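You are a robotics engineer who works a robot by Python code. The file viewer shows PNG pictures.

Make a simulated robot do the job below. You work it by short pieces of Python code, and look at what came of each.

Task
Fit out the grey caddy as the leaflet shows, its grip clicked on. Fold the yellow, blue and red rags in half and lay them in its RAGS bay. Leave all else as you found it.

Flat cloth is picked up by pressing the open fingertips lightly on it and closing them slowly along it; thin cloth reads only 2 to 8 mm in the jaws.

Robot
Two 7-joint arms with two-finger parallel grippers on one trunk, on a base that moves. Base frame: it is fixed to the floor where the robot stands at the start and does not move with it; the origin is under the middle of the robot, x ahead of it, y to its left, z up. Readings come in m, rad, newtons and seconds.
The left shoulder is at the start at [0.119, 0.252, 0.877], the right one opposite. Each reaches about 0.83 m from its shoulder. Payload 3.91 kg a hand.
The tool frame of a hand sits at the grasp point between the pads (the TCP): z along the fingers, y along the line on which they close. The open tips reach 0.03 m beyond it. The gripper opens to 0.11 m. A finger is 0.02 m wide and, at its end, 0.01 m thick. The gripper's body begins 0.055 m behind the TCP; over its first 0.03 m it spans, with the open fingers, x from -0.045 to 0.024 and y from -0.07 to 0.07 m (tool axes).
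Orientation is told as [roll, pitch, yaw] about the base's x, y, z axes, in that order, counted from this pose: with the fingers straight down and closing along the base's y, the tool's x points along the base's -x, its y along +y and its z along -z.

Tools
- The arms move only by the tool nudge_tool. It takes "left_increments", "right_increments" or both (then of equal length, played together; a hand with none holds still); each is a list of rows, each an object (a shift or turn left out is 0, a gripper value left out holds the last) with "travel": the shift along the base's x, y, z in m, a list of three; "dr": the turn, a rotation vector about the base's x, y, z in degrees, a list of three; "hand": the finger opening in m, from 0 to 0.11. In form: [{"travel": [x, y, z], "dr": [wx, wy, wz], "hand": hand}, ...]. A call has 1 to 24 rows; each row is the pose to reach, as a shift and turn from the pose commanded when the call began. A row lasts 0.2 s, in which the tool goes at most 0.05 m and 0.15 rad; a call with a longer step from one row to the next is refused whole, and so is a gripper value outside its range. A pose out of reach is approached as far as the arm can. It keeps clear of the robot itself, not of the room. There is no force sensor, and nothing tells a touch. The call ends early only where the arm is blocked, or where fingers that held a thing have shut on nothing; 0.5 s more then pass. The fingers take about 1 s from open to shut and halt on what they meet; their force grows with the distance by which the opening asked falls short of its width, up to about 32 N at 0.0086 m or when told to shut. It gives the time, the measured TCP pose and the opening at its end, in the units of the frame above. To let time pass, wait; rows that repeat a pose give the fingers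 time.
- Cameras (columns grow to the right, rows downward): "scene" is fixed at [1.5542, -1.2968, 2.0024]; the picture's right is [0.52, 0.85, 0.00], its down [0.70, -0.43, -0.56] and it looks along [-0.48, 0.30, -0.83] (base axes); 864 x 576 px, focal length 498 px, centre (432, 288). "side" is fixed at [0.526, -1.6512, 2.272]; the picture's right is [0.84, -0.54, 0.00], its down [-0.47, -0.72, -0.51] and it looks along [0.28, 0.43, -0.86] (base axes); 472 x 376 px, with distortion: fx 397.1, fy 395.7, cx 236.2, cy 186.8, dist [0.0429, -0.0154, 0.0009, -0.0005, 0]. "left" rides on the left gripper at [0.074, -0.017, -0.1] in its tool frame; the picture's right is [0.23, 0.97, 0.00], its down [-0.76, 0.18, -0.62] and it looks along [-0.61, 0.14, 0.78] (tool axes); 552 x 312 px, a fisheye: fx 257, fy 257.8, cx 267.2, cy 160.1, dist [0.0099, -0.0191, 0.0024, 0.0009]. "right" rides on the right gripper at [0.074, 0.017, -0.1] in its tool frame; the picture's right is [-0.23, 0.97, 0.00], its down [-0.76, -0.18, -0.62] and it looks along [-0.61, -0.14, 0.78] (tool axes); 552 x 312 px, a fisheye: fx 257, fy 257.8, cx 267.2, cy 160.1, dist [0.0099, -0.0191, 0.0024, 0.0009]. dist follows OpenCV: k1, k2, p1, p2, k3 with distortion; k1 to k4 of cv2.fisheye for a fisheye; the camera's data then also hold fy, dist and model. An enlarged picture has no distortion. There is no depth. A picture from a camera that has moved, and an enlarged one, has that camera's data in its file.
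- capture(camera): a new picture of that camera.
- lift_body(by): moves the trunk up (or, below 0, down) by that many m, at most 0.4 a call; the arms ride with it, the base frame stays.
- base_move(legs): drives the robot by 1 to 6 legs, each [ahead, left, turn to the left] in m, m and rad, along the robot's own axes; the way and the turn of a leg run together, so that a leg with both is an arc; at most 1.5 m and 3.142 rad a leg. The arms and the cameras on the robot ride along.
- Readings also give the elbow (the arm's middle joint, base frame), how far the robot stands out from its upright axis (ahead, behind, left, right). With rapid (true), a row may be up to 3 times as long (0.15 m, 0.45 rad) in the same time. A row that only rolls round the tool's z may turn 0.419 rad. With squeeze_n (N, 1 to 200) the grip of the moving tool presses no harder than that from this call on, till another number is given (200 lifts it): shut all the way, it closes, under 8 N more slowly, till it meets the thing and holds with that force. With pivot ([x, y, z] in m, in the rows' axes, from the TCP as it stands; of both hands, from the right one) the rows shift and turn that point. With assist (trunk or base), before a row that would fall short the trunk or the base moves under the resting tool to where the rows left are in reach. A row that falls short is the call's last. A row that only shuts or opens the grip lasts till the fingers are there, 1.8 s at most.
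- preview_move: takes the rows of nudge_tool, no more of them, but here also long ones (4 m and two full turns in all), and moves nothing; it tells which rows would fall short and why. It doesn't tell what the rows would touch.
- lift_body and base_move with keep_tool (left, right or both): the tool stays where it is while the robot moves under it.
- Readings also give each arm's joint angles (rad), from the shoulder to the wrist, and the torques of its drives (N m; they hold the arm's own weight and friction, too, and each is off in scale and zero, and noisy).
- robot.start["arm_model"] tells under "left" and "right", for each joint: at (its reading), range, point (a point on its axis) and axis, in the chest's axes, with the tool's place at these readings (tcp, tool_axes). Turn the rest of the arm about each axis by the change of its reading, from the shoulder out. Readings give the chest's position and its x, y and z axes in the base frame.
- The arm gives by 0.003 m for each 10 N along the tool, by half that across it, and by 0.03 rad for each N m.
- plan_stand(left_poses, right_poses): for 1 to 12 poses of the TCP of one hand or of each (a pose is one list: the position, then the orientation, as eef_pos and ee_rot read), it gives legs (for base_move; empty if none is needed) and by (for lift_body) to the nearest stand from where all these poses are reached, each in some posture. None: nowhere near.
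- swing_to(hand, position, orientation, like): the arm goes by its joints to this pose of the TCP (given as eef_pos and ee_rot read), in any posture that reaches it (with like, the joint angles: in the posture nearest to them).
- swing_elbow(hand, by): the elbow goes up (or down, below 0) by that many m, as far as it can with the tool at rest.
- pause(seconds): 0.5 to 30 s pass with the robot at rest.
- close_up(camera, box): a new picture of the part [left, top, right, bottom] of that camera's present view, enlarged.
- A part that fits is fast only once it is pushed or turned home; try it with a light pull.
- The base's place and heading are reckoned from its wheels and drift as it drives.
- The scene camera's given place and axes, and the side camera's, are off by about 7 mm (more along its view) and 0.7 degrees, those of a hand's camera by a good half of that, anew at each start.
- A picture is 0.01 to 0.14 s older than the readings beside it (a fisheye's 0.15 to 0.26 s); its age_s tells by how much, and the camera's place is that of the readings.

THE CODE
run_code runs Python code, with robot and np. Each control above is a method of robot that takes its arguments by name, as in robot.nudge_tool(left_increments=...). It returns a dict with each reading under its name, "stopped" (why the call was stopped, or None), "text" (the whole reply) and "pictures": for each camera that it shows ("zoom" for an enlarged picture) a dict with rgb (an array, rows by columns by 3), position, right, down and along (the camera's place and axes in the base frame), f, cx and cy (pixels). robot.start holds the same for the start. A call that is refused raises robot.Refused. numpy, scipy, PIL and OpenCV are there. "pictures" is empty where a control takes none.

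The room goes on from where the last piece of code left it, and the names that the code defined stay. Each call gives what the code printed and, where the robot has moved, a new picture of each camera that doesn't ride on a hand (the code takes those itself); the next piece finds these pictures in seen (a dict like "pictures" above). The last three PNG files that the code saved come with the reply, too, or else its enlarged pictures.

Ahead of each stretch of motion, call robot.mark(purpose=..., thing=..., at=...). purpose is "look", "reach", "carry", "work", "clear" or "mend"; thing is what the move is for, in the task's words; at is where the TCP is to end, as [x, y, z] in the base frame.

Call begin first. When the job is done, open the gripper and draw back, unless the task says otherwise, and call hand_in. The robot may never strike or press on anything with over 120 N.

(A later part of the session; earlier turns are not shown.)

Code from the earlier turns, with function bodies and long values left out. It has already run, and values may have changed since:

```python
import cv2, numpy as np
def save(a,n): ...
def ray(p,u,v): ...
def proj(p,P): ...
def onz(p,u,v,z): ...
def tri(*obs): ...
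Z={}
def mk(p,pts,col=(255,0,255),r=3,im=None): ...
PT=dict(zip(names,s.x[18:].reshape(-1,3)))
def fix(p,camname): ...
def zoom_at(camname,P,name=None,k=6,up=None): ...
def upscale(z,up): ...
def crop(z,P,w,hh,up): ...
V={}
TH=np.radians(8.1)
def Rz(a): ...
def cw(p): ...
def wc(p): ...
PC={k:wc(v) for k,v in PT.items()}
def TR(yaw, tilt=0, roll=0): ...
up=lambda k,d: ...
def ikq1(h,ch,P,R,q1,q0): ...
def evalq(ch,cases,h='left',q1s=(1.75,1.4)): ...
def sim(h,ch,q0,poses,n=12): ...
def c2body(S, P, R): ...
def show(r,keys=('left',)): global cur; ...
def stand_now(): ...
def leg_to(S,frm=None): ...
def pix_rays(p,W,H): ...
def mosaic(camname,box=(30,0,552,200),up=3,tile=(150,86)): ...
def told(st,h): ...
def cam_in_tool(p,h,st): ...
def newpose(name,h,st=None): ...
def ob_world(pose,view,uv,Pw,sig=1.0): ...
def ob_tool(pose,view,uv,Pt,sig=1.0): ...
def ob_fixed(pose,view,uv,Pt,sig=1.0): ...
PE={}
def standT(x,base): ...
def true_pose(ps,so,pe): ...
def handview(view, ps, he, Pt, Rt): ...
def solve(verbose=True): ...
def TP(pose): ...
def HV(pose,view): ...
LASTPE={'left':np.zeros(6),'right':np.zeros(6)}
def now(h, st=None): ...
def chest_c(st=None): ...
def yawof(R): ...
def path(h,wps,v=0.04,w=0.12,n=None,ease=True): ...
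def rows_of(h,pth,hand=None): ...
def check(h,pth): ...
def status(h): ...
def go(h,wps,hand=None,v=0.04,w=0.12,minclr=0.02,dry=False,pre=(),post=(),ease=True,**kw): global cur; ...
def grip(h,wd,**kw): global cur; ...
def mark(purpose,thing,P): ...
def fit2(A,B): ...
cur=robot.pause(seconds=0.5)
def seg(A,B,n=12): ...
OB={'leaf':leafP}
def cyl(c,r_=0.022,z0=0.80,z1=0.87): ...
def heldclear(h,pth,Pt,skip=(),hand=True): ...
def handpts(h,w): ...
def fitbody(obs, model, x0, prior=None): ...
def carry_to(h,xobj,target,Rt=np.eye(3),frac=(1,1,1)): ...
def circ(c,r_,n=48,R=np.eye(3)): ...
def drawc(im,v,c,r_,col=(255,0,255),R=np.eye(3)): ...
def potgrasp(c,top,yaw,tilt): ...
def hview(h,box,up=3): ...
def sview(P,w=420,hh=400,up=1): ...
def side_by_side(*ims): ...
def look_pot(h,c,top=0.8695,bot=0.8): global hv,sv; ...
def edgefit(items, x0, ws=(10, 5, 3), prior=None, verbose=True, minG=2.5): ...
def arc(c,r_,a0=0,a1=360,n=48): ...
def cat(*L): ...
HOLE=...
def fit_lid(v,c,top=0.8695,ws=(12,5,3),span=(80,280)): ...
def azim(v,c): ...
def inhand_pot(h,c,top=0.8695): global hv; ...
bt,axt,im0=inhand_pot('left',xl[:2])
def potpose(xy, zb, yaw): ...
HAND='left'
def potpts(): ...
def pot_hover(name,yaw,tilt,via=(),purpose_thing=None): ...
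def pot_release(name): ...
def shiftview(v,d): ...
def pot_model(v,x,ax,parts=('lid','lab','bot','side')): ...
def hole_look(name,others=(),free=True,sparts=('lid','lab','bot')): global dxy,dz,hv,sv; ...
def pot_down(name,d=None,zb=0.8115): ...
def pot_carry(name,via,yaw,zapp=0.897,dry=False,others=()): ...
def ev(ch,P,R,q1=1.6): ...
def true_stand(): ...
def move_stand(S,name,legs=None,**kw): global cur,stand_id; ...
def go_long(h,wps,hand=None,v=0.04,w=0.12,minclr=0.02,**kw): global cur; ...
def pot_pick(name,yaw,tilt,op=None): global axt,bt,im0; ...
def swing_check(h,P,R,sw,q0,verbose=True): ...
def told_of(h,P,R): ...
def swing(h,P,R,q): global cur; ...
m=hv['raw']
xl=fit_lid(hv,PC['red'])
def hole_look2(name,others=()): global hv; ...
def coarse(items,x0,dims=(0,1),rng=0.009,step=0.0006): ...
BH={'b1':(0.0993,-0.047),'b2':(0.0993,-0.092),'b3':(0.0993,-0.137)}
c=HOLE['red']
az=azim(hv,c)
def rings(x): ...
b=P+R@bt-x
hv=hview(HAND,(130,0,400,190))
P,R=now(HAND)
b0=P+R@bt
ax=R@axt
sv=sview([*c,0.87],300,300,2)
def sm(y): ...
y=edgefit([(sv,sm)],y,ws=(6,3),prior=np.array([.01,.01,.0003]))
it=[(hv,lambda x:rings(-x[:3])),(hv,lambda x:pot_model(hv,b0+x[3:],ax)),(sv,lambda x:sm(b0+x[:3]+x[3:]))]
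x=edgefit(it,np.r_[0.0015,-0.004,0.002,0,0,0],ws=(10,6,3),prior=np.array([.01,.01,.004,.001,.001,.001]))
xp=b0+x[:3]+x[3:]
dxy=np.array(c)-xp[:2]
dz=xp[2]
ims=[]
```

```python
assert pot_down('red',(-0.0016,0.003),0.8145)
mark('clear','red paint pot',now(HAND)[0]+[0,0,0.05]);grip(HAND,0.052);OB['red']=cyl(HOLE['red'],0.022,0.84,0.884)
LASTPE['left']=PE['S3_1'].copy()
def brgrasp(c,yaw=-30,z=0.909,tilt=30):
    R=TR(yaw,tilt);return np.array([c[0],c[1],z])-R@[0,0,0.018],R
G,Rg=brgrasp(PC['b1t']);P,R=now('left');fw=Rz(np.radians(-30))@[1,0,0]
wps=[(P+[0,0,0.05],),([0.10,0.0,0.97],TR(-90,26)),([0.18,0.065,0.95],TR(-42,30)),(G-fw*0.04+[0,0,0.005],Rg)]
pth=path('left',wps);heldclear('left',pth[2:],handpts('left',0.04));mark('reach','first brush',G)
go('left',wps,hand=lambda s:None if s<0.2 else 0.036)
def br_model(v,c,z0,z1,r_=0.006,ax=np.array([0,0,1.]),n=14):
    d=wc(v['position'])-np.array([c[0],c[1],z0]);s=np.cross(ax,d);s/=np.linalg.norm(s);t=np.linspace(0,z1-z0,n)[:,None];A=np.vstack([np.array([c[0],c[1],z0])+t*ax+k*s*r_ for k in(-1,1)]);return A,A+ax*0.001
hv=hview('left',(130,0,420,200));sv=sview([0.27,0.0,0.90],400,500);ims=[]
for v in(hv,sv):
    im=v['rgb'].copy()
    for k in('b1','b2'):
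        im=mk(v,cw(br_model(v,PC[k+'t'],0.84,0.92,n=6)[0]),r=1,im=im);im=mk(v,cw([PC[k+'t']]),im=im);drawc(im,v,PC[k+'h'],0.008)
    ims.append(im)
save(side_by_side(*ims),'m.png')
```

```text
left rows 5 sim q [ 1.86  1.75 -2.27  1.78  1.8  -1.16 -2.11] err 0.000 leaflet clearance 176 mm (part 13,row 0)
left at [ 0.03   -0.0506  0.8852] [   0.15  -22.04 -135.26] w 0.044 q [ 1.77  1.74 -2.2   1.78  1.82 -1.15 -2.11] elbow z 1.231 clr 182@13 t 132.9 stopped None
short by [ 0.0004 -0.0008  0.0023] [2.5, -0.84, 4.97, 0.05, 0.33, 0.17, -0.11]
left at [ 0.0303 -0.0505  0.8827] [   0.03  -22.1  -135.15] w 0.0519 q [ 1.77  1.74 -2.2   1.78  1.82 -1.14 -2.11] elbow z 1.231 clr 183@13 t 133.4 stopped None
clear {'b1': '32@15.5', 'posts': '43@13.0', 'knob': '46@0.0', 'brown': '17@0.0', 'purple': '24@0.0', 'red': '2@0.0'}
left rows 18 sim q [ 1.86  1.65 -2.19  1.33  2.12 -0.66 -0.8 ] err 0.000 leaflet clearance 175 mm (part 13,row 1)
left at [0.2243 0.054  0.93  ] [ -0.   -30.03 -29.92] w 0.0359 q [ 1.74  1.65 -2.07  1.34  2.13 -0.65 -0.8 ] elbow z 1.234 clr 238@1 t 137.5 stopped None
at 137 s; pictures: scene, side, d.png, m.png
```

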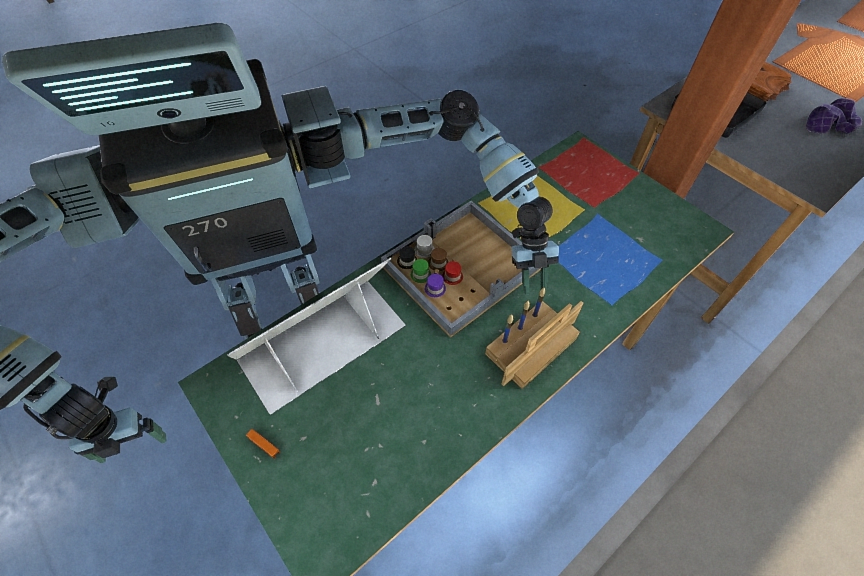

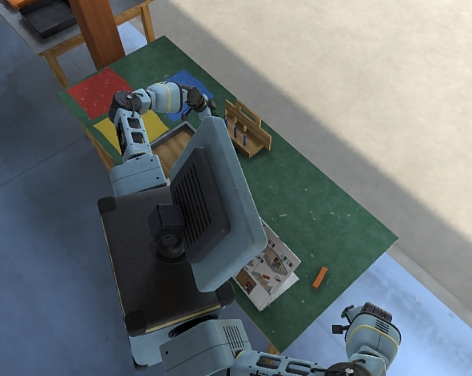

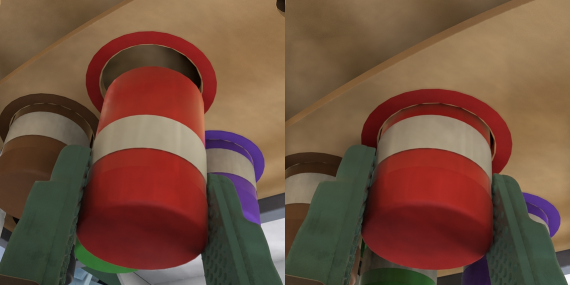

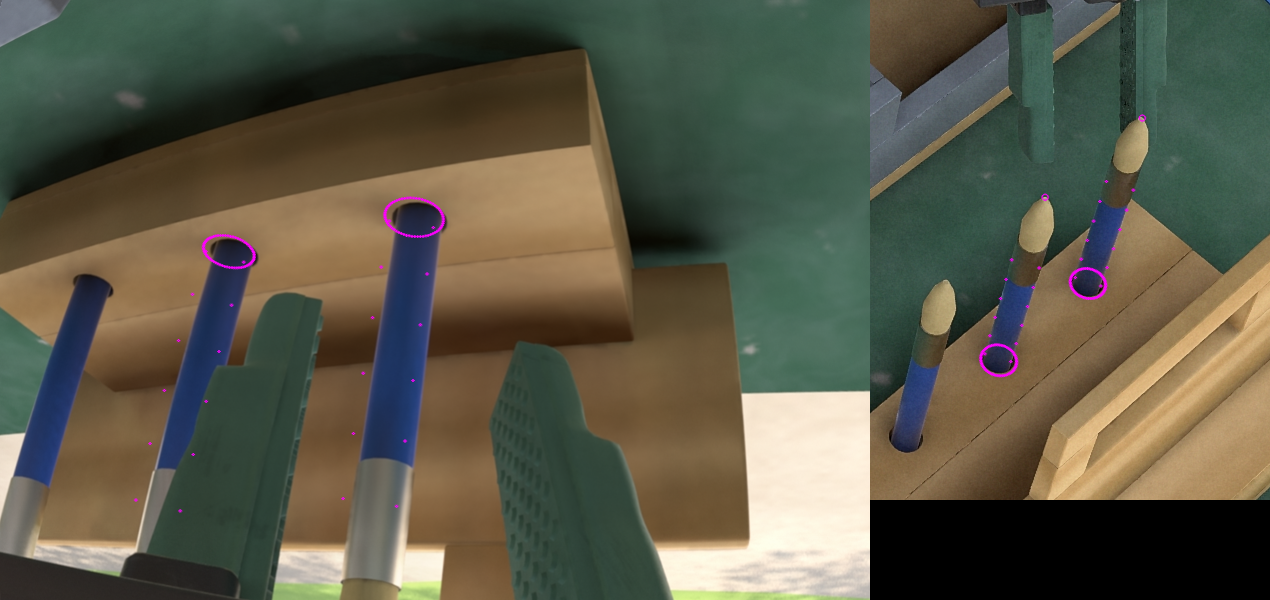

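```python
BR={}
for k in('b1','b2','b3'):
    x=edgefit([(sv,lambda x:br_model(sv,[PC[k+'h'][0]+x[0]*0.6,PC[k+'h'][1]+x[0]*0.8],0.846,0.905,x[1]))],[0,0.0055],ws=(4,3));BR[k]=PC[k+'h'][:2]+x[0]*np.array([.6,.8])
print(BR)
it=[(hv,lambda x:cat(*[br_model(hv,BR[k]-x[:2],0.842-x[2],z1,0.0055) for k,z1 in(('b1',0.905),('b2',0.862),('b3',0.905))],*[arc([*(PC[k+'h'][:2]-x[:2]),0.838-x[2]],0.0078,azim(hv,BR[k])-100,azim(hv,BR[k])+100,14) for k in BR]))]
x=edgefit(it,coarse(it,[0,0,0],rng=0.006),ws=(5,3),prior=np.array([.01,.01,.002]));print('arm error',x)
LASTPE['left']=LASTPE['left']+np.r_[Rz(TH)@x,0,0,0];PEpick=LASTPE['left'].copy()
P,R=now('left');print('fingertips in scene',proj(sv,cw(P+np.array([[-.01,-.018,.03],[-.01,-.028,.03]])@R.T))+[870,0])
G,Rg=brgrasp(BR['b1'],z=0.905);heldclear('left',[(G,Rg)],handpts('left',0.036))
go('left',[(G,Rg)],v=0.02,hand=0.03,post=[0.0],squeeze_n=15)
hv=hview('left',(130,0,420,200));im=mk(hv,cw(br_model(hv,BR['b1'],0.84,0.90,0.0055,n=6)[0]),r=1);save(im,'m.png')
```

```text
fit [-0.0006  0.0059] n [27] inl 26 med 0.14 mm
fit [-0.0006  0.006 ] n [28] inl 24 med 0.18 mm
fit [-0.0008  0.006 ] n [28] inl 26 med 0.12 mm
{'b1': array([0.2669, 0.029 ]), 'b2': array([ 0.2689, -0.0314]), 'b3': array([ 0.271 , -0.0914])}
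fit [-0.0021 -0.001   0.0003] n [101] inl 77 med 0.19 mm
arm error [-0.0021 -0.001   0.0003]
fingertips in scene [[1053.9336  153.727 ]
 [1032.0432  157.0102]]
clear {'b1': '16@0.5', 'b2': '28@0.5', 'div': '48@0.5'}
left rows 4 sim q [ 1.72  1.52 -2.1   1.23  2.21 -0.62 -0.82] err 0.000 leaflet clearance 227 mm (part 2,row 3)
left at [0.2593 0.0328 0.9209] [ -0.06 -30.03 -29.98] w 0.0125 q [ 1.69  1.51 -2.08  1.23  2.22 -0.62 -0.82] elbow z 1.231 clr 226@2 t 139.7 stopped None
at 140 s; pictures: scene, side, m.png
```

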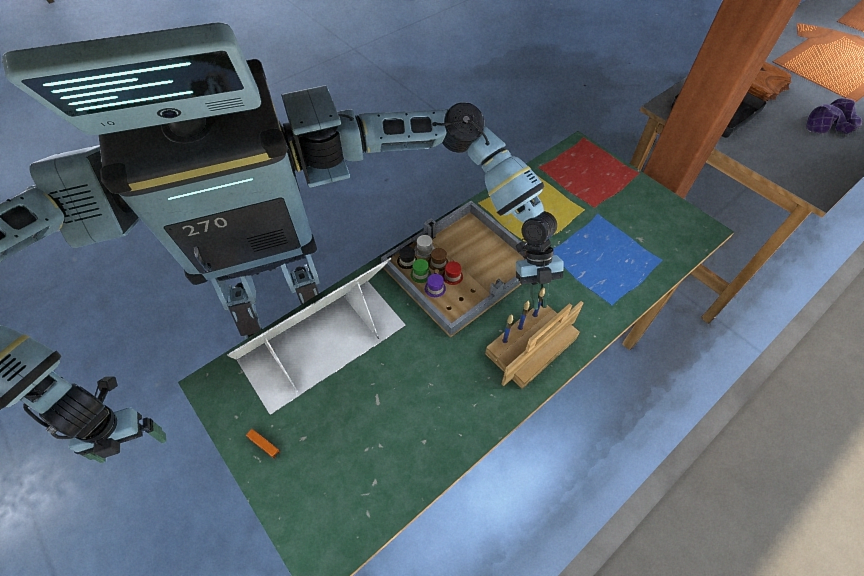

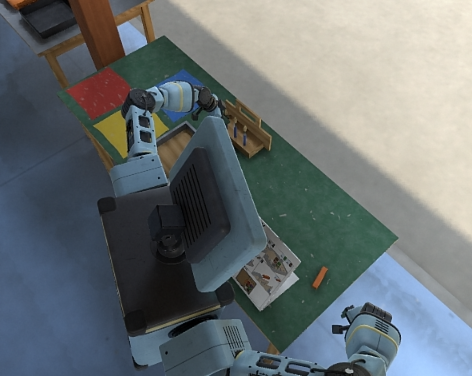

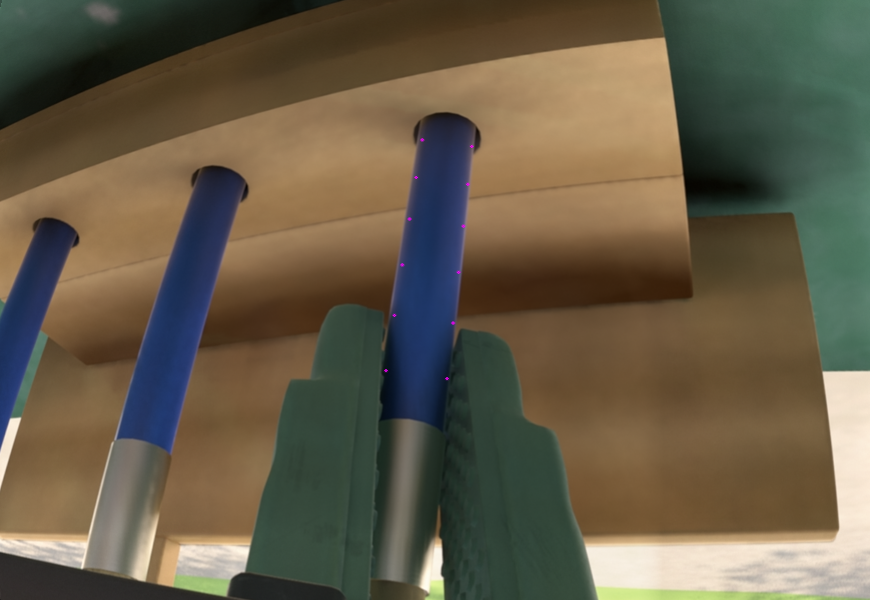

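```python
def br_carry(k,hole,zb0=0.806,zh=0.852):
    global bt,axt
    P,R=now('left');bt=(np.array([*BR[k],zb0])-P)@R;axt=R.T@[0,0,1.];OB.pop(k)
    c=np.array(BH[hole]);s=BR[k]
    wps=[potpose(s,zb0+0.02,-30),potpose(s,zb0+0.045,-30),potpose(s+[-0.035,0.004],0.872,-30),potpose(c+[0.04,0.01],0.875,-30),potpose(c,0.865,-30),potpose(c,zh,-30)]
    pth=path('left',wps,v=0.03);heldclear('left',pth[2:],bt+np.linspace(0,0.166,20)[:,None]*axt);heldclear('left',pth,handpts('left',0.0125))
    mark('carry','brush',potpose(c,0.814,-30)[0]);go('left',wps,v=0.03)
def br_view(hole):
    global hv,sv
    hv=hview('left',(150,0,400,170),up=3);sv=sview([*BH[hole],0.895],240,400,1.5)
br_carry('b1','b3');LASTPE['left']=PE['S3_1'].copy();br_view('b3')
P,R=now('left');b=P+R@bt;ims=[]
for v in(hv,sv):
    im=v['rgb'].copy();drawc(im,v,b,0.0062,(0,255,255));im=mk(v,cw([b+[0,0,0.166]]),im=im)
    for k in BH: drawc(im,v,[*BH[k],0.84],0.0078)
    ims.append(im)
save(side_by_side(*ims),'m.png')
```

```text
clear {'posts': '36@3.5', 'walls': '25@6.0', 'purple': '53@9.0'}
clear {'b2': '38@0.0', 'div': '54@0.0'}
left rows 12 sim q [ 1.71  1.92 -1.99  2.28  1.1  -0.72  0.34] err 0.000 leaflet clearance 63 mm (part 14,row 10)
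left at [ 0.091  -0.1332  0.9668] [  0.4  -29.8  -30.32] w 0.0125 q [ 1.72  1.91 -2.    2.28  1.08 -0.73  0.35] elbow z 1.239 clr 65@14 t 142.6 stopped None
at 143 s; pictures: scene, side, m.png
```

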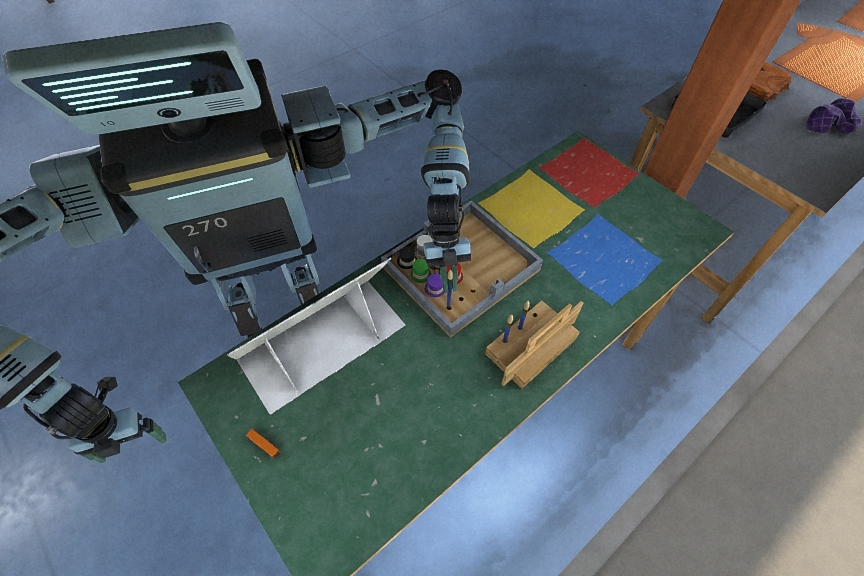

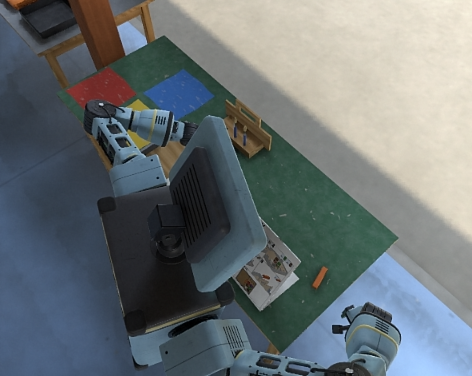

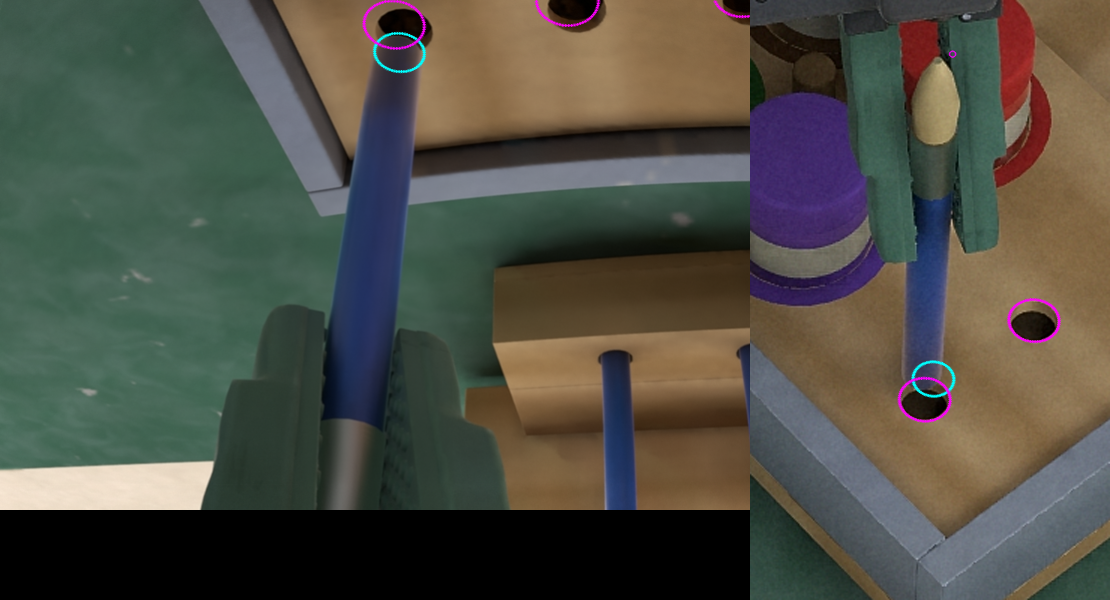

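```python
def br_zoom(hole):
    global h6,s6
    h6=hview('left',(240,0,330,50),up=7);s6=crop(zoom_at('scene',cw([*BH[hole],0.848])),cw([*BH[hole],0.848]),90,90,5)
    def en(i): 
        f=i.astype(np.float32);return np.clip((f-f.mean((0,1)))*1.7+128,0,255).astype(np.uint8)
    save(side_by_side(en(h6['rgb']),en(s6['rgb'])),'m.png')
br_zoom('b3')
```

```text
at 143 s; pictures: m.png
```

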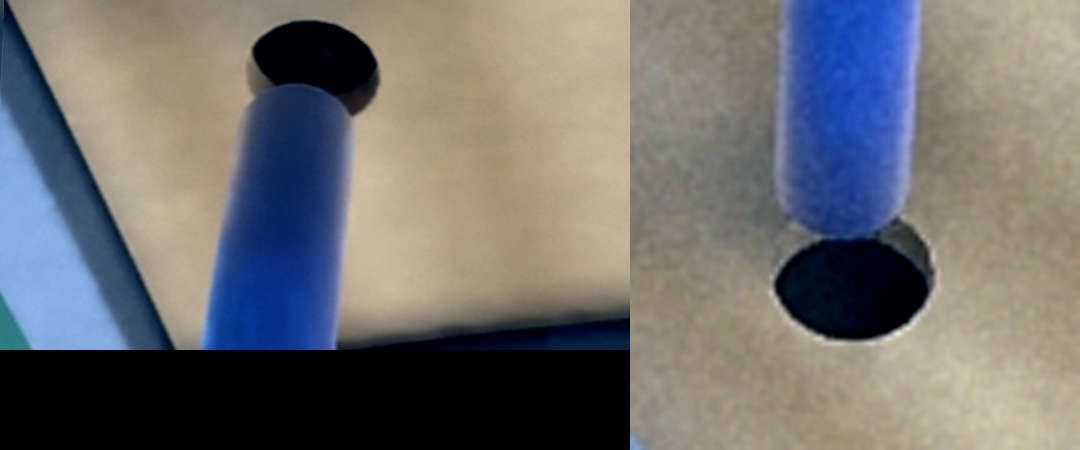

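```python
def br_fit(hole,hc=None,bh=None,bs=None):
    global dxy,dz
    c=np.array(BH[hole]);az=azim(h6,c);az2=azim(s6,c)
    hm=lambda x:arc([c[0]-x[0],c[1]-x[1],0.84],0.0077,az-95,az+95,30)
    x0=c-wc(onz(h6,*hc,0.84))[:2] if hc else coarse([(h6,hm)],[0,0],rng=0.005,step=0.0003)
    e=edgefit([(h6,hm)],x0,ws=(8,4));H=shiftview(h6,[e[0],e[1],0])
    cs=edgefit([(s6,lambda x:arc([x[0],x[1],0.84],0.0077,az2-95,az2+95,30))],c,ws=(10,5),minG=1.0);Sv=shiftview(s6,[c[0]-cs[0],c[1]-cs[1],0])
    ax=now('left')[1]@axt
    def bm(v,y,L): a_=azim(v,y);return cat(arc(y,0.0062,a_-65,a_+65,16),br_model(v,y,y[2]+0.001,y[2]+L,0.0063,ax,8))
    y0=wc(tri((H,*bh),(Sv,*bs))[0]) if bh else None
    if y0 is None:
        P,R=now('left');y0=P+R@bt+[e[0],e[1],0]
    y=edgefit([(H,lambda y:bm(H,y,0.02)),(Sv,lambda y:bm(Sv,y,0.02))],y0,ws=(12,7,4),minG=0.8);dxy=c-y[:2];dz=y[2]
    P,R=now('left');print('arm error',e,'end',y,'vs reckoned',y-(P+R@bt),'to move',dxy);ims=[]
    for v in(H,Sv):
        im=v['rgb'].copy();drawc(im,v,y,0.0062,(0,255,255));drawc(im,v,[*c,0.84],0.0077);ims.append(im)
    save(side_by_side(*ims),'m.png');return y,e
y,e=br_fit('b3',(313,73),(297,129),(212,184))
```

```text
fit [-0.0029 -0.0017] n [29] inl 29 med 0.09 mm
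fit [ 0.099  -0.1368] n [28] inl 28 med 0.08 mm
fit [ 0.0975 -0.1372  0.853 ] n [23, 30] inl 53 med 0.11 mm
arm error [-0.0029 -0.0017] end [ 0.0975 -0.1372  0.853 ] vs reckoned [-0.0032 -0.002   0.0014] to move [0.0018 0.0002]
at 143 s; pictures: m.png
```

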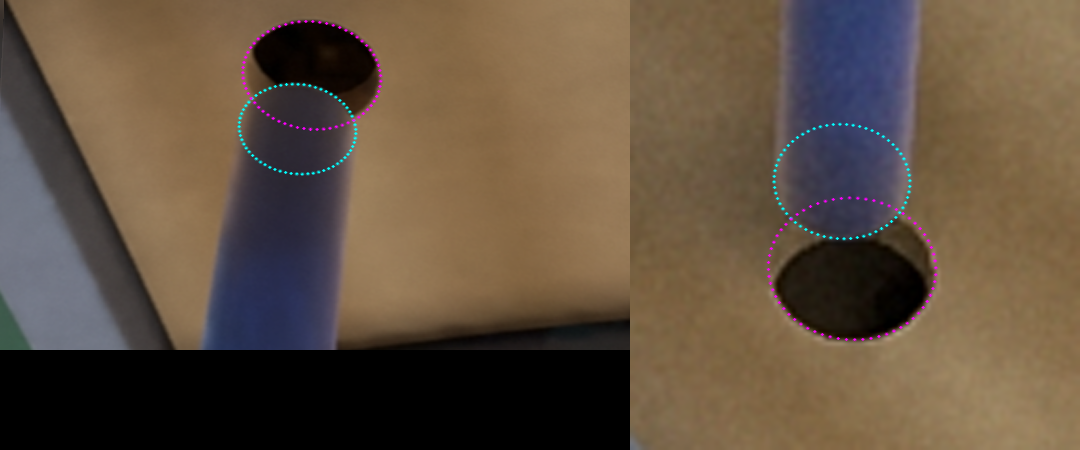

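```python
def br_step(zt):
    global bt,y,e
    P,R=now('left');bt=(y-np.r_[e,0]-P)@R
    go('left',[(P+[dxy[0],dxy[1],zt-dz],)],v=0.006)
br_step(0.8435);br_zoom('b3');y,e=br_fit('b3')
```

```text
left rows 3 sim q [ 1.72  1.9  -2.02  2.26  1.06 -0.7   0.36] err 0.000 leaflet clearance 67 mm (part 14,row 0)
left at [ 0.0948 -0.1316  0.9567] [  0.4  -29.8  -30.32] w 0.0125 q [ 1.72  1.89 -2.02  2.26  1.06 -0.7   0.37] elbow z 1.238 clr 67@14 t 143.5 stopped None
fit [-0.0014 -0.0018] n [30] inl 30 med 0.11 mm
fit [ 0.099  -0.1368] n [30] inl 30 med 0.09 mm
fit [ 0.0997 -0.1366  0.844 ] n [22, 32] inl 54 med 0.07 mm
arm error [-0.0014 -0.0018] end [ 0.0997 -0.1366  0.844 ] vs reckoned [-0.0025 -0.0017  0.0008] to move [-0.0004 -0.0004]
at 144 s; pictures: scene, side, m.png
```

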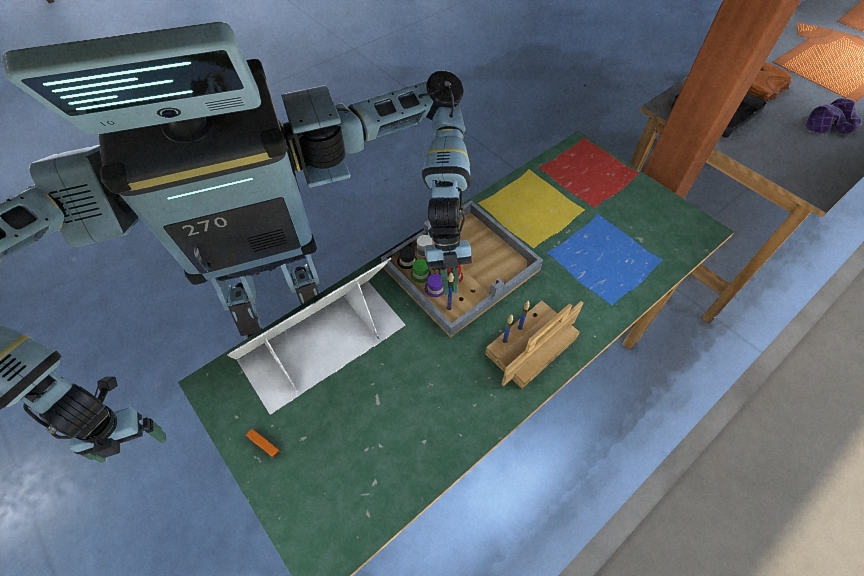

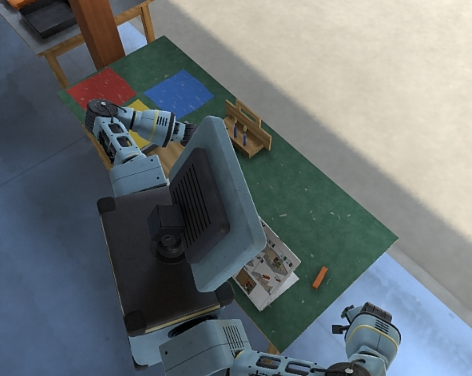

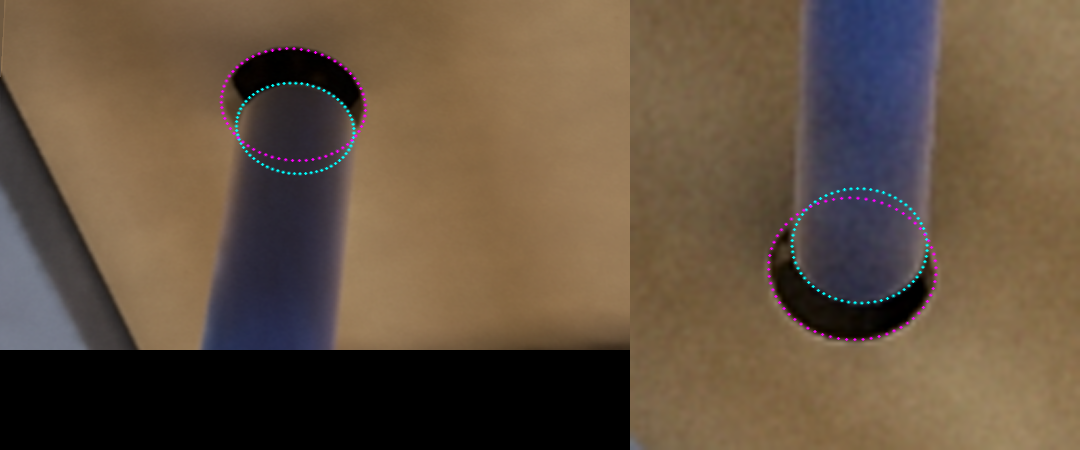

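```python
def ferrule_row():
    v=hview('left',(245,115,290,160),up=4)['rgb'].astype(float);col=v[:,75:100].mean(1);bl=col[:,2]-col[:,0];return int(np.argmin(np.diff(cv2.GaussianBlur(bl[:,None],(1,7),0)[:,0])))
def br_down():
    f0=ferrule_row();P,R=now('left');T0=P+[dxy[0]*0.7,dxy[1]*0.7,0];Tend=T0-[0,0,dz-0.8150]
    go('left',[(T0-[0,0,0.003],),(T0-[0,0,0.008],),(Tend,)],v=0.008)
    f1=ferrule_row();sh=now('left')[0]-Tend;print('ferrule row',f0,f1,'short by',sh.round(4))
    save(sview([0.1,-0.09,0.90],330,430)['rgb'],'m.png')
    return cur['stopped'] is None and abs(f1-f0)<8 and np.linalg.norm(sh)<0.004
def br_next(hole,k):
    global x
    mark('clear','brush',now('left')[0]-fw*0.04);grip('left',0.026);OB['in'+hole]=seg([*BH[hole],0.84],[*BH[hole],0.98],20);P,R=now('left')
    LASTPE['left']=PEpick.copy();G,Rg=brgrasp(BR[k],z=0.905);pre=G-fw*0.035+[0,0,0.005]
    wps=[(P-fw*0.03+[0,0,0.012],),(P-fw*0.035+[0.012,0.035,0.03],),([0.125,max(P[1]+0.075,-0.03),0.965],),([0.19,pre[1]+0.022,0.945],),(pre,Rg)]
    pth=path('left',wps,v=0.035);heldclear('left',pth[1:],handpts('left',0.03));mark('reach','brush',G);go('left',wps,v=0.035,hand=lambda s:None if s<0.3 else 0.032)
    hv=hview('left',(130,0,420,200))
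    it=[(hv,lambda x:cat(br_model(hv,BR[k]-x[:2],0.842-x[2],0.905,0.006),*[arc([*(PC[j+'h'][:2]-x[:2]),0.838-x[2]],0.0076,azim(hv,BR[j])-100,azim(hv,BR[j])+100,14) for j in BR]))]
    x=edgefit(it,coarse(it,[0,0,0],rng=0.005),ws=(5,3),prior=np.array([.01,.01,.001]));print('arm error',x)
    H=shiftview(hv,x);im=mk(H,cw(br_model(H,BR[k],0.84,0.90,0.006,n=6)[0]),r=1)
    for j in BR: drawc(im,H,PC[j+'h'],0.0076)
    save(side_by_side(im[::3*1][:0].reshape(0,0,3) if False else cv2.resize(im,None,fx=.7,fy=.7,interpolation=cv2.INTER_AREA),sview([0.1,-0.09,0.90],330,420)['rgb']),'m.png')
if br_down(): br_next('b3','b2')
```

```text
left rows 5 sim q [ 1.71  1.85 -2.12  2.21  0.96 -0.62  0.44] err 0.000 leaflet clearance 69 mm (part 14,row 0)
left at [ 0.0955 -0.1322  0.9283] [  0.28 -29.91 -30.32] w 0.0125 q [ 1.7   1.84 -2.11  2.21  0.95 -0.61  0.45] elbow z 1.237 clr 73@14 t 145.0 stopped None
ferrule row 99 99 short by [ 0.001  -0.0004  0.0006]
left at [ 0.0955 -0.1322  0.9282] [  0.28 -29.91 -30.32] w 0.0255 q [ 1.7   1.84 -2.11  2.21  0.95 -0.61  0.45] elbow z 1.237 clr 73@14 t 145.5 stopped None
clear {'b2': '25@7.5', 'b3': '57@7.5', 'posts': '37@5.0', 'purple': '39@0.0', 'red': '57@0.5', 'inb3': '4@0.0'}
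left rows 9 sim q [ 1.65  1.61 -1.99  1.5   1.89 -0.57 -0.5 ] err 0.000 leaflet clearance 73 mm (part 14,row 0)
left at [ 0.2306 -0.0089  0.9256] [ -0.18 -30.03 -29.75] w 0.0315 q [ 1.67  1.61 -2.01  1.48  1.91 -0.57 -0.51] elbow z 1.235 clr 237@8 t 148.4 stopped None
fit [-0.0006 -0.0001  0.0004] n [62] inl 50 med 0.17 mm
arm error [-0.0006 -0.0001  0.0004]
at 148 s; pictures: scene, side, m.png
```

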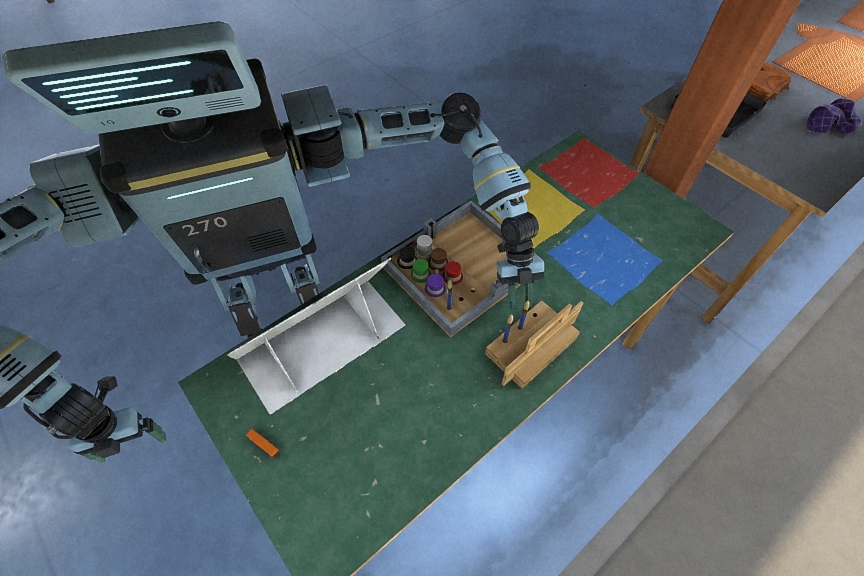

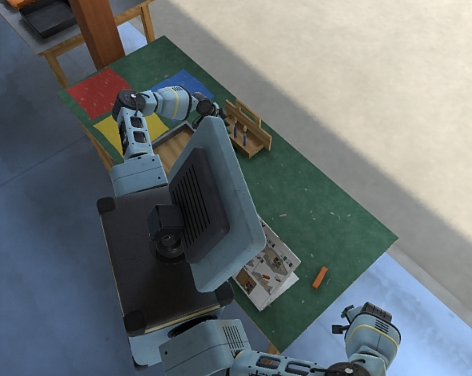

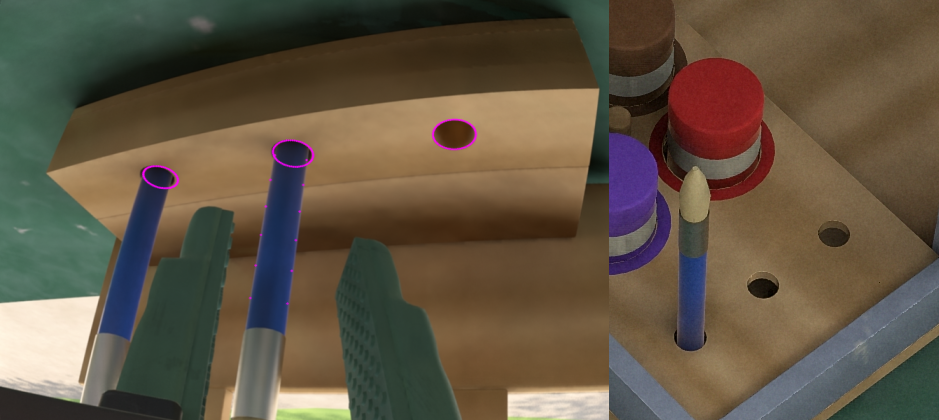

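```python
def br_pick(k,hole):
    global y,e
    LASTPE['left']=PEpick+np.r_[Rz(TH)@x*[1,1,0],0,0,0]
    G,Rg=brgrasp(BR[k],z=0.905);go('left',[(G,Rg)],v=0.02,hand=0.028,post=[0.0],squeeze_n=15);assert 0.010<cur['left_grip_width']<0.0145
    br_carry(k,hole,zb0=0.8075,zh=0.846);br_zoom(hole);y,e=br_fit(hole)
br_pick('b2','b2')
```

```text
left rows 3 sim q [ 1.66  1.51 -2.02  1.41  1.93 -0.56 -0.49] err 0.000 leaflet clearance 223 mm (part 8,row 2)
left at [ 0.2614 -0.0272  0.9206] [  0.17 -30.09 -30.03] w 0.0125 q [ 1.65  1.5  -2.    1.4   1.93 -0.56 -0.49] elbow z 1.231 clr 223@8 t 150.5 stopped None
clear {'posts': '46@3.0', 'walls': '26@4.0', 'purple': '58@7.0', 'red': '58@7.0', 'inb3': '45@7.5'}
clear {'b3': '37@0.0', 'div': '54@0.0', 'inb3': '23@8.5'}
left rows 10 sim q [ 1.69  1.98 -1.98  2.18  1.25 -0.66  0.11] err 0.000 leaflet clearance 108 mm (part 14,row 8)
left at [ 0.091  -0.0877  0.9591] [  0.11 -30.09 -30.21] w 0.0125 q [ 1.72  1.98 -2.    2.17  1.25 -0.66  0.09] elbow z 1.240 clr 110@14 t 153.0 stopped None
fit [ 0.     -0.0006] n [28] inl 28 med 0.08 mm
fit [ 0.0991 -0.0919] n [29] inl 29 med 0.07 mm
fit [ 0.098  -0.0922  0.8454] n [22, 31] inl 53 med 0.09 mm
arm error [ 0.     -0.0006] end [ 0.098  -0.0922  0.8454] vs reckoned [-0.0004 -0.0003 -0.0006] to move [0.0013 0.0002]
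at 153 s; pictures: scene, side, m.png
```

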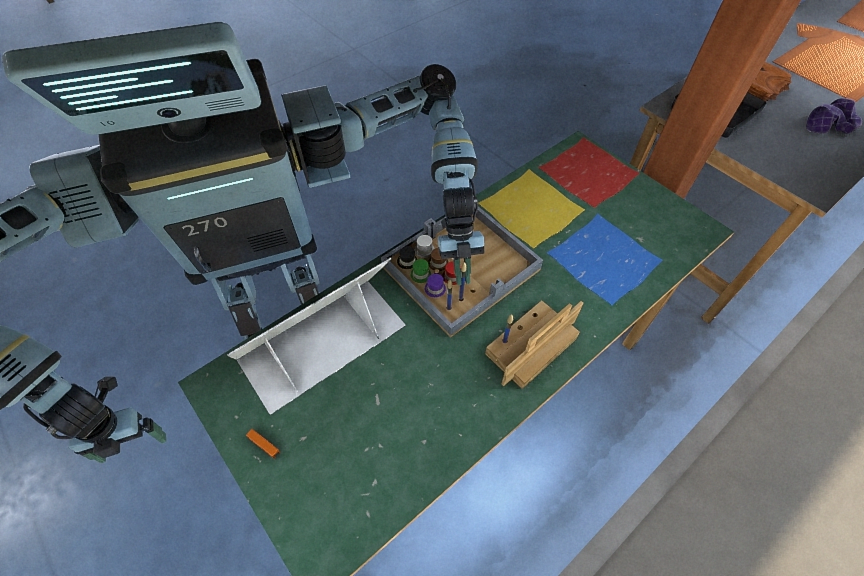

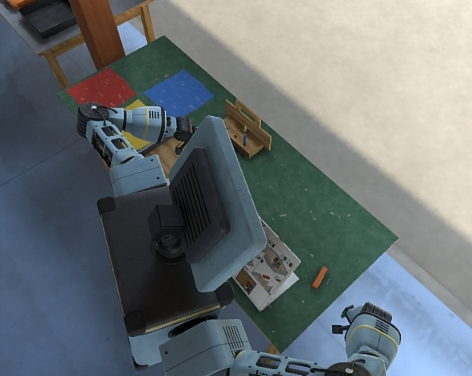

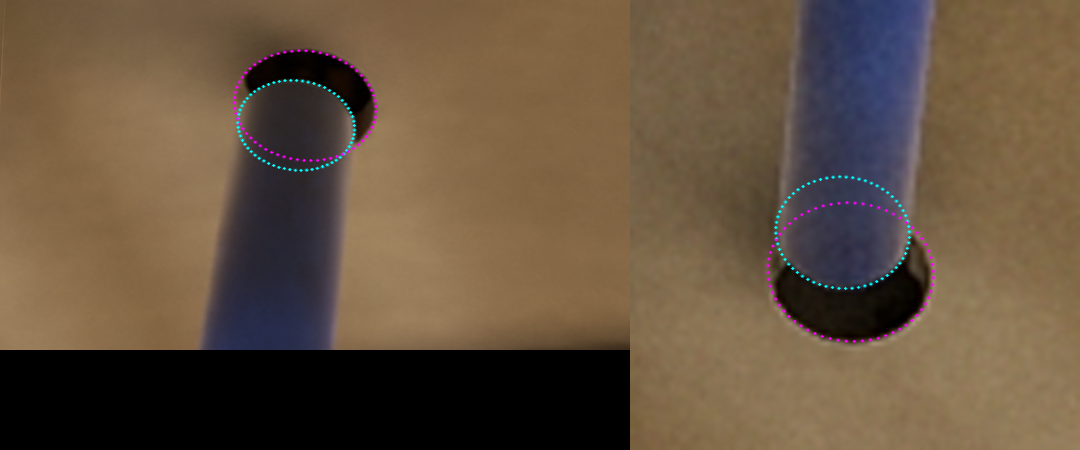

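```python
assert br_down()
br_next('b2','b3')
```

```text
left rows 5 sim q [ 1.71  1.94 -2.1   2.13  1.17 -0.58  0.15] err 0.000 leaflet clearance 110 mm (part 14,row 0)
left at [ 0.0921 -0.0875  0.928 ] [ -0.   -30.09 -30.21] w 0.0125 q [ 1.74  1.93 -2.12  2.12  1.18 -0.58  0.14] elbow z 1.235 clr 115@14 t 154.3 stopped None
ferrule row 98 98 short by [ 0.0002 -0.     -0.0007]
left at [ 0.0921 -0.0876  0.9283] [ -0.   -30.09 -30.21] w 0.0255 q [ 1.74  1.93 -2.12  2.12  1.18 -0.58  0.14] elbow z 1.235 clr 114@14 t 154.9 stopped None
clear {'b3': '25@7.5', 'posts': '45@4.0', 'purple': '41@0.0', 'red': '39@0.5', 'inb3': '33@0.0', 'inb2': '8@0.0'}
left rows 9 sim q [ 1.69  1.57 -2.02  1.63  1.63 -0.55 -0.16] err 0.000 leaflet clearance 115 mm (part 14,row 0)
left at [ 0.2331 -0.0696  0.9259] [  0.28 -29.97 -29.92] w 0.0326 q [ 1.64  1.56 -1.97  1.63  1.61 -0.55 -0.15] elbow z 1.235 clr 195@9 t 157.8 stopped None
fit [-0.0005 -0.0011 -0.0005] n [55] inl 55 med 0.14 mm
arm error [-0.0005 -0.0011 -0.0005]
at 158 s; pictures: scene, side, m.png
```

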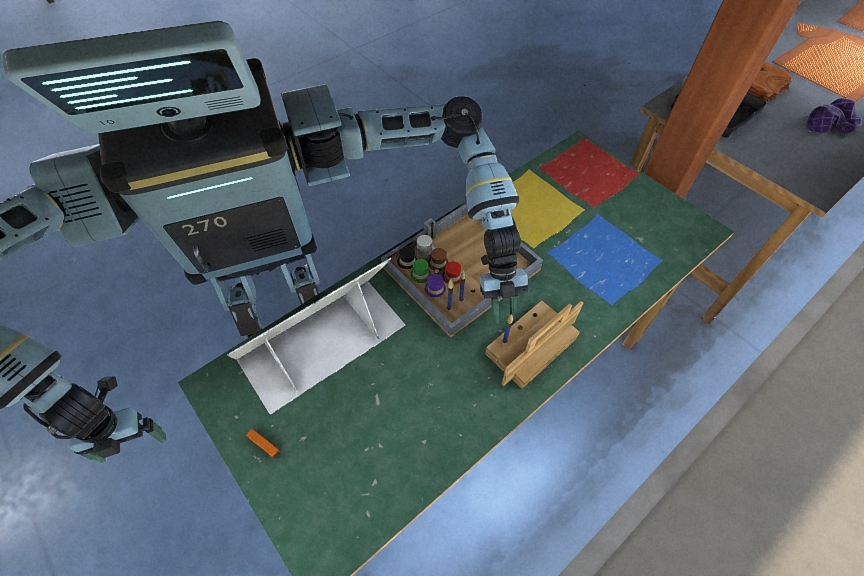

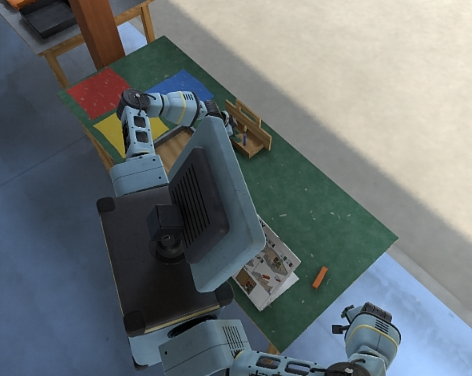

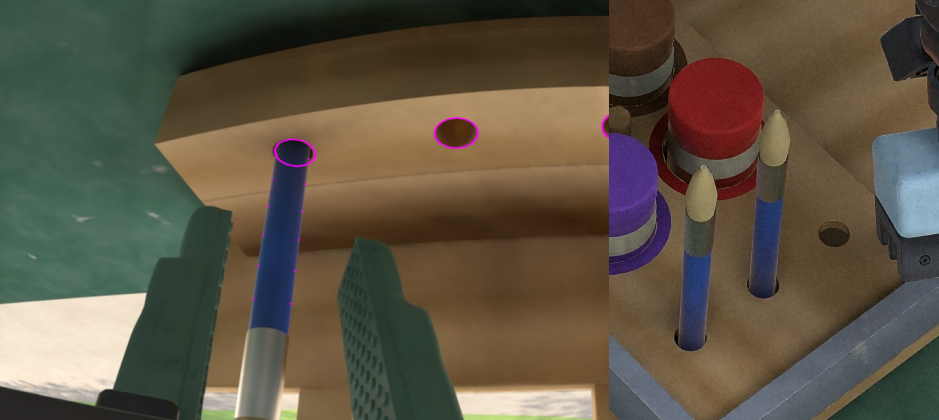

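```python
def br_carry(k,hole,zb0=0.806,zh=0.852):
    global bt,axt
    P,R=now('left');bt=(np.array([*BR[k],zb0])-P)@R;axt=R.T@[0,0,1.];OB.pop(k)
    c=np.array(BH[hole]);s=BR[k]
    wps=[potpose(s,zb0+0.02,-30),potpose(s,zb0+0.045,-30),potpose(s+[-0.035,0.012],0.875,-30),potpose(c+[0.045,-0.004],0.878,-30),potpose(c,0.865,-30),potpose(c,zh,-30)]
    pth=path('left',wps,v=0.03);heldclear('left',pth[2:],bt+np.linspace(0,0.166,20)[:,None]*axt);heldclear('left',pth,handpts('left',0.0125))
    mark('carry','brush',potpose(c,0.814,-30)[0]);go('left',wps,v=0.03)
br_pick('b3','b1')
```

```text
left rows 3 sim q [ 1.64  1.46 -1.97  1.54  1.66 -0.54 -0.16] err 0.000 leaflet clearance 189 mm (part 9,row 2)
left at [ 0.2632 -0.0865  0.9208] [ -0.23 -29.8  -29.75] w 0.0125 q [ 1.62  1.45 -1.95  1.52  1.68 -0.55 -0.17] elbow z 1.230 clr 190@9 t 160.3 stopped None
clear {'posts': '33@5.0', 'walls': '29@4.5', 'red': '53@6.5', 'inb2': '44@6.0'}
clear {'div': '54@0.0', 'posts': '55@9.5', 'inb2': '24@8.5'}
left rows 10 sim q [ 1.69  2.04 -1.96  2.07  1.46 -0.66 -0.17] err 0.000 leaflet clearance 153 mm (part 14,row 8)
left at [ 0.0912 -0.0416  0.9588] [ -0.06 -29.97 -30.21] w 0.0125 q [ 1.75  2.05 -2.    2.06  1.46 -0.68 -0.18] elbow z 1.237 clr 156@14 t 162.8 stopped None
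fit [ 0.0014 -0.0006] n [28] inl 28 med 0.08 mm
fit [ 0.0992 -0.0471] n [30] inl 30 med 0.09 mm
fit [ 0.0999 -0.0469  0.8459] n [24, 29] inl 53 med 0.14 mm
arm error [ 0.0014 -0.0006] end [ 0.0999 -0.0469  0.8459] vs reckoned [ 0.0006 -0.0004  0.0004] to move [-0.0006 -0.0001]
at 163 s; pictures: scene, side, m.png
```

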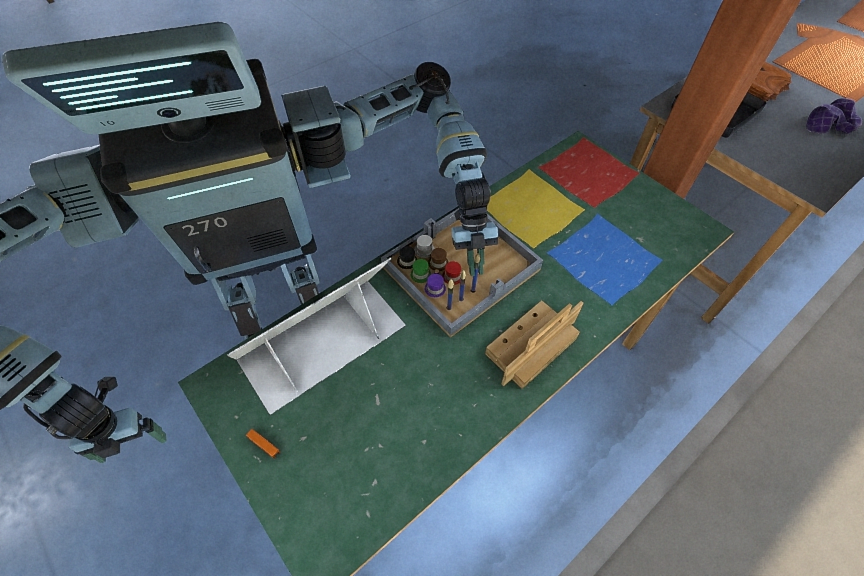

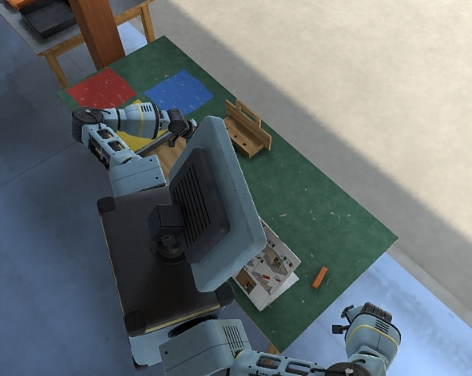

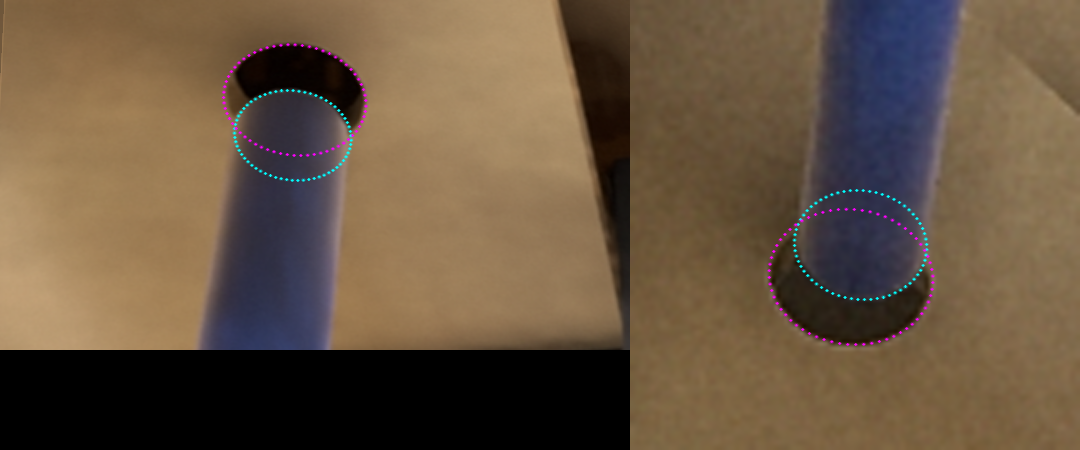

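```python
assert br_down()
mark('clear','brush',now('left')[0]-fw*0.04);grip('left',0.026);OB['inb1']=seg([*BH['b1'],0.84],[*BH['b1'],0.98],20)
a=zoom_at('scene',cw([0.345,-0.03,0.89]),'a');V['div']=a
for k,uv in [('hL',(173,41)),('hR',(285,132))]: pass
zs=fix(Z['sd_stand'],'side');save(upscale(zs,2)['rgb'][40:620,200:720],'b.png')
```

```text
left rows 5 sim q [ 1.75  2.01 -2.1   2.03  1.41 -0.58 -0.16] err 0.000 leaflet clearance 155 mm (part 14,row 0)
left at [ 0.091  -0.0423  0.9286] [ -0.06 -29.97 -30.32] w 0.0125 q [ 1.76  2.   -2.11  2.02  1.41 -0.58 -0.17] elbow z 1.233 clr 157@14 t 164.3 stopped None
ferrule row 99 99 short by [ 0.0002 -0.0006  0.0007]
left at [ 0.0912 -0.0423  0.9284] [ -0.06 -29.97 -30.32] w 0.0255 q [ 1.76  2.   -2.11  2.02  1.41 -0.58 -0.16] elbow z 1.233 clr 158@14 t 164.9 stopped None
at 165 s; pictures: scene, side, m.png, a.png, b.png
```

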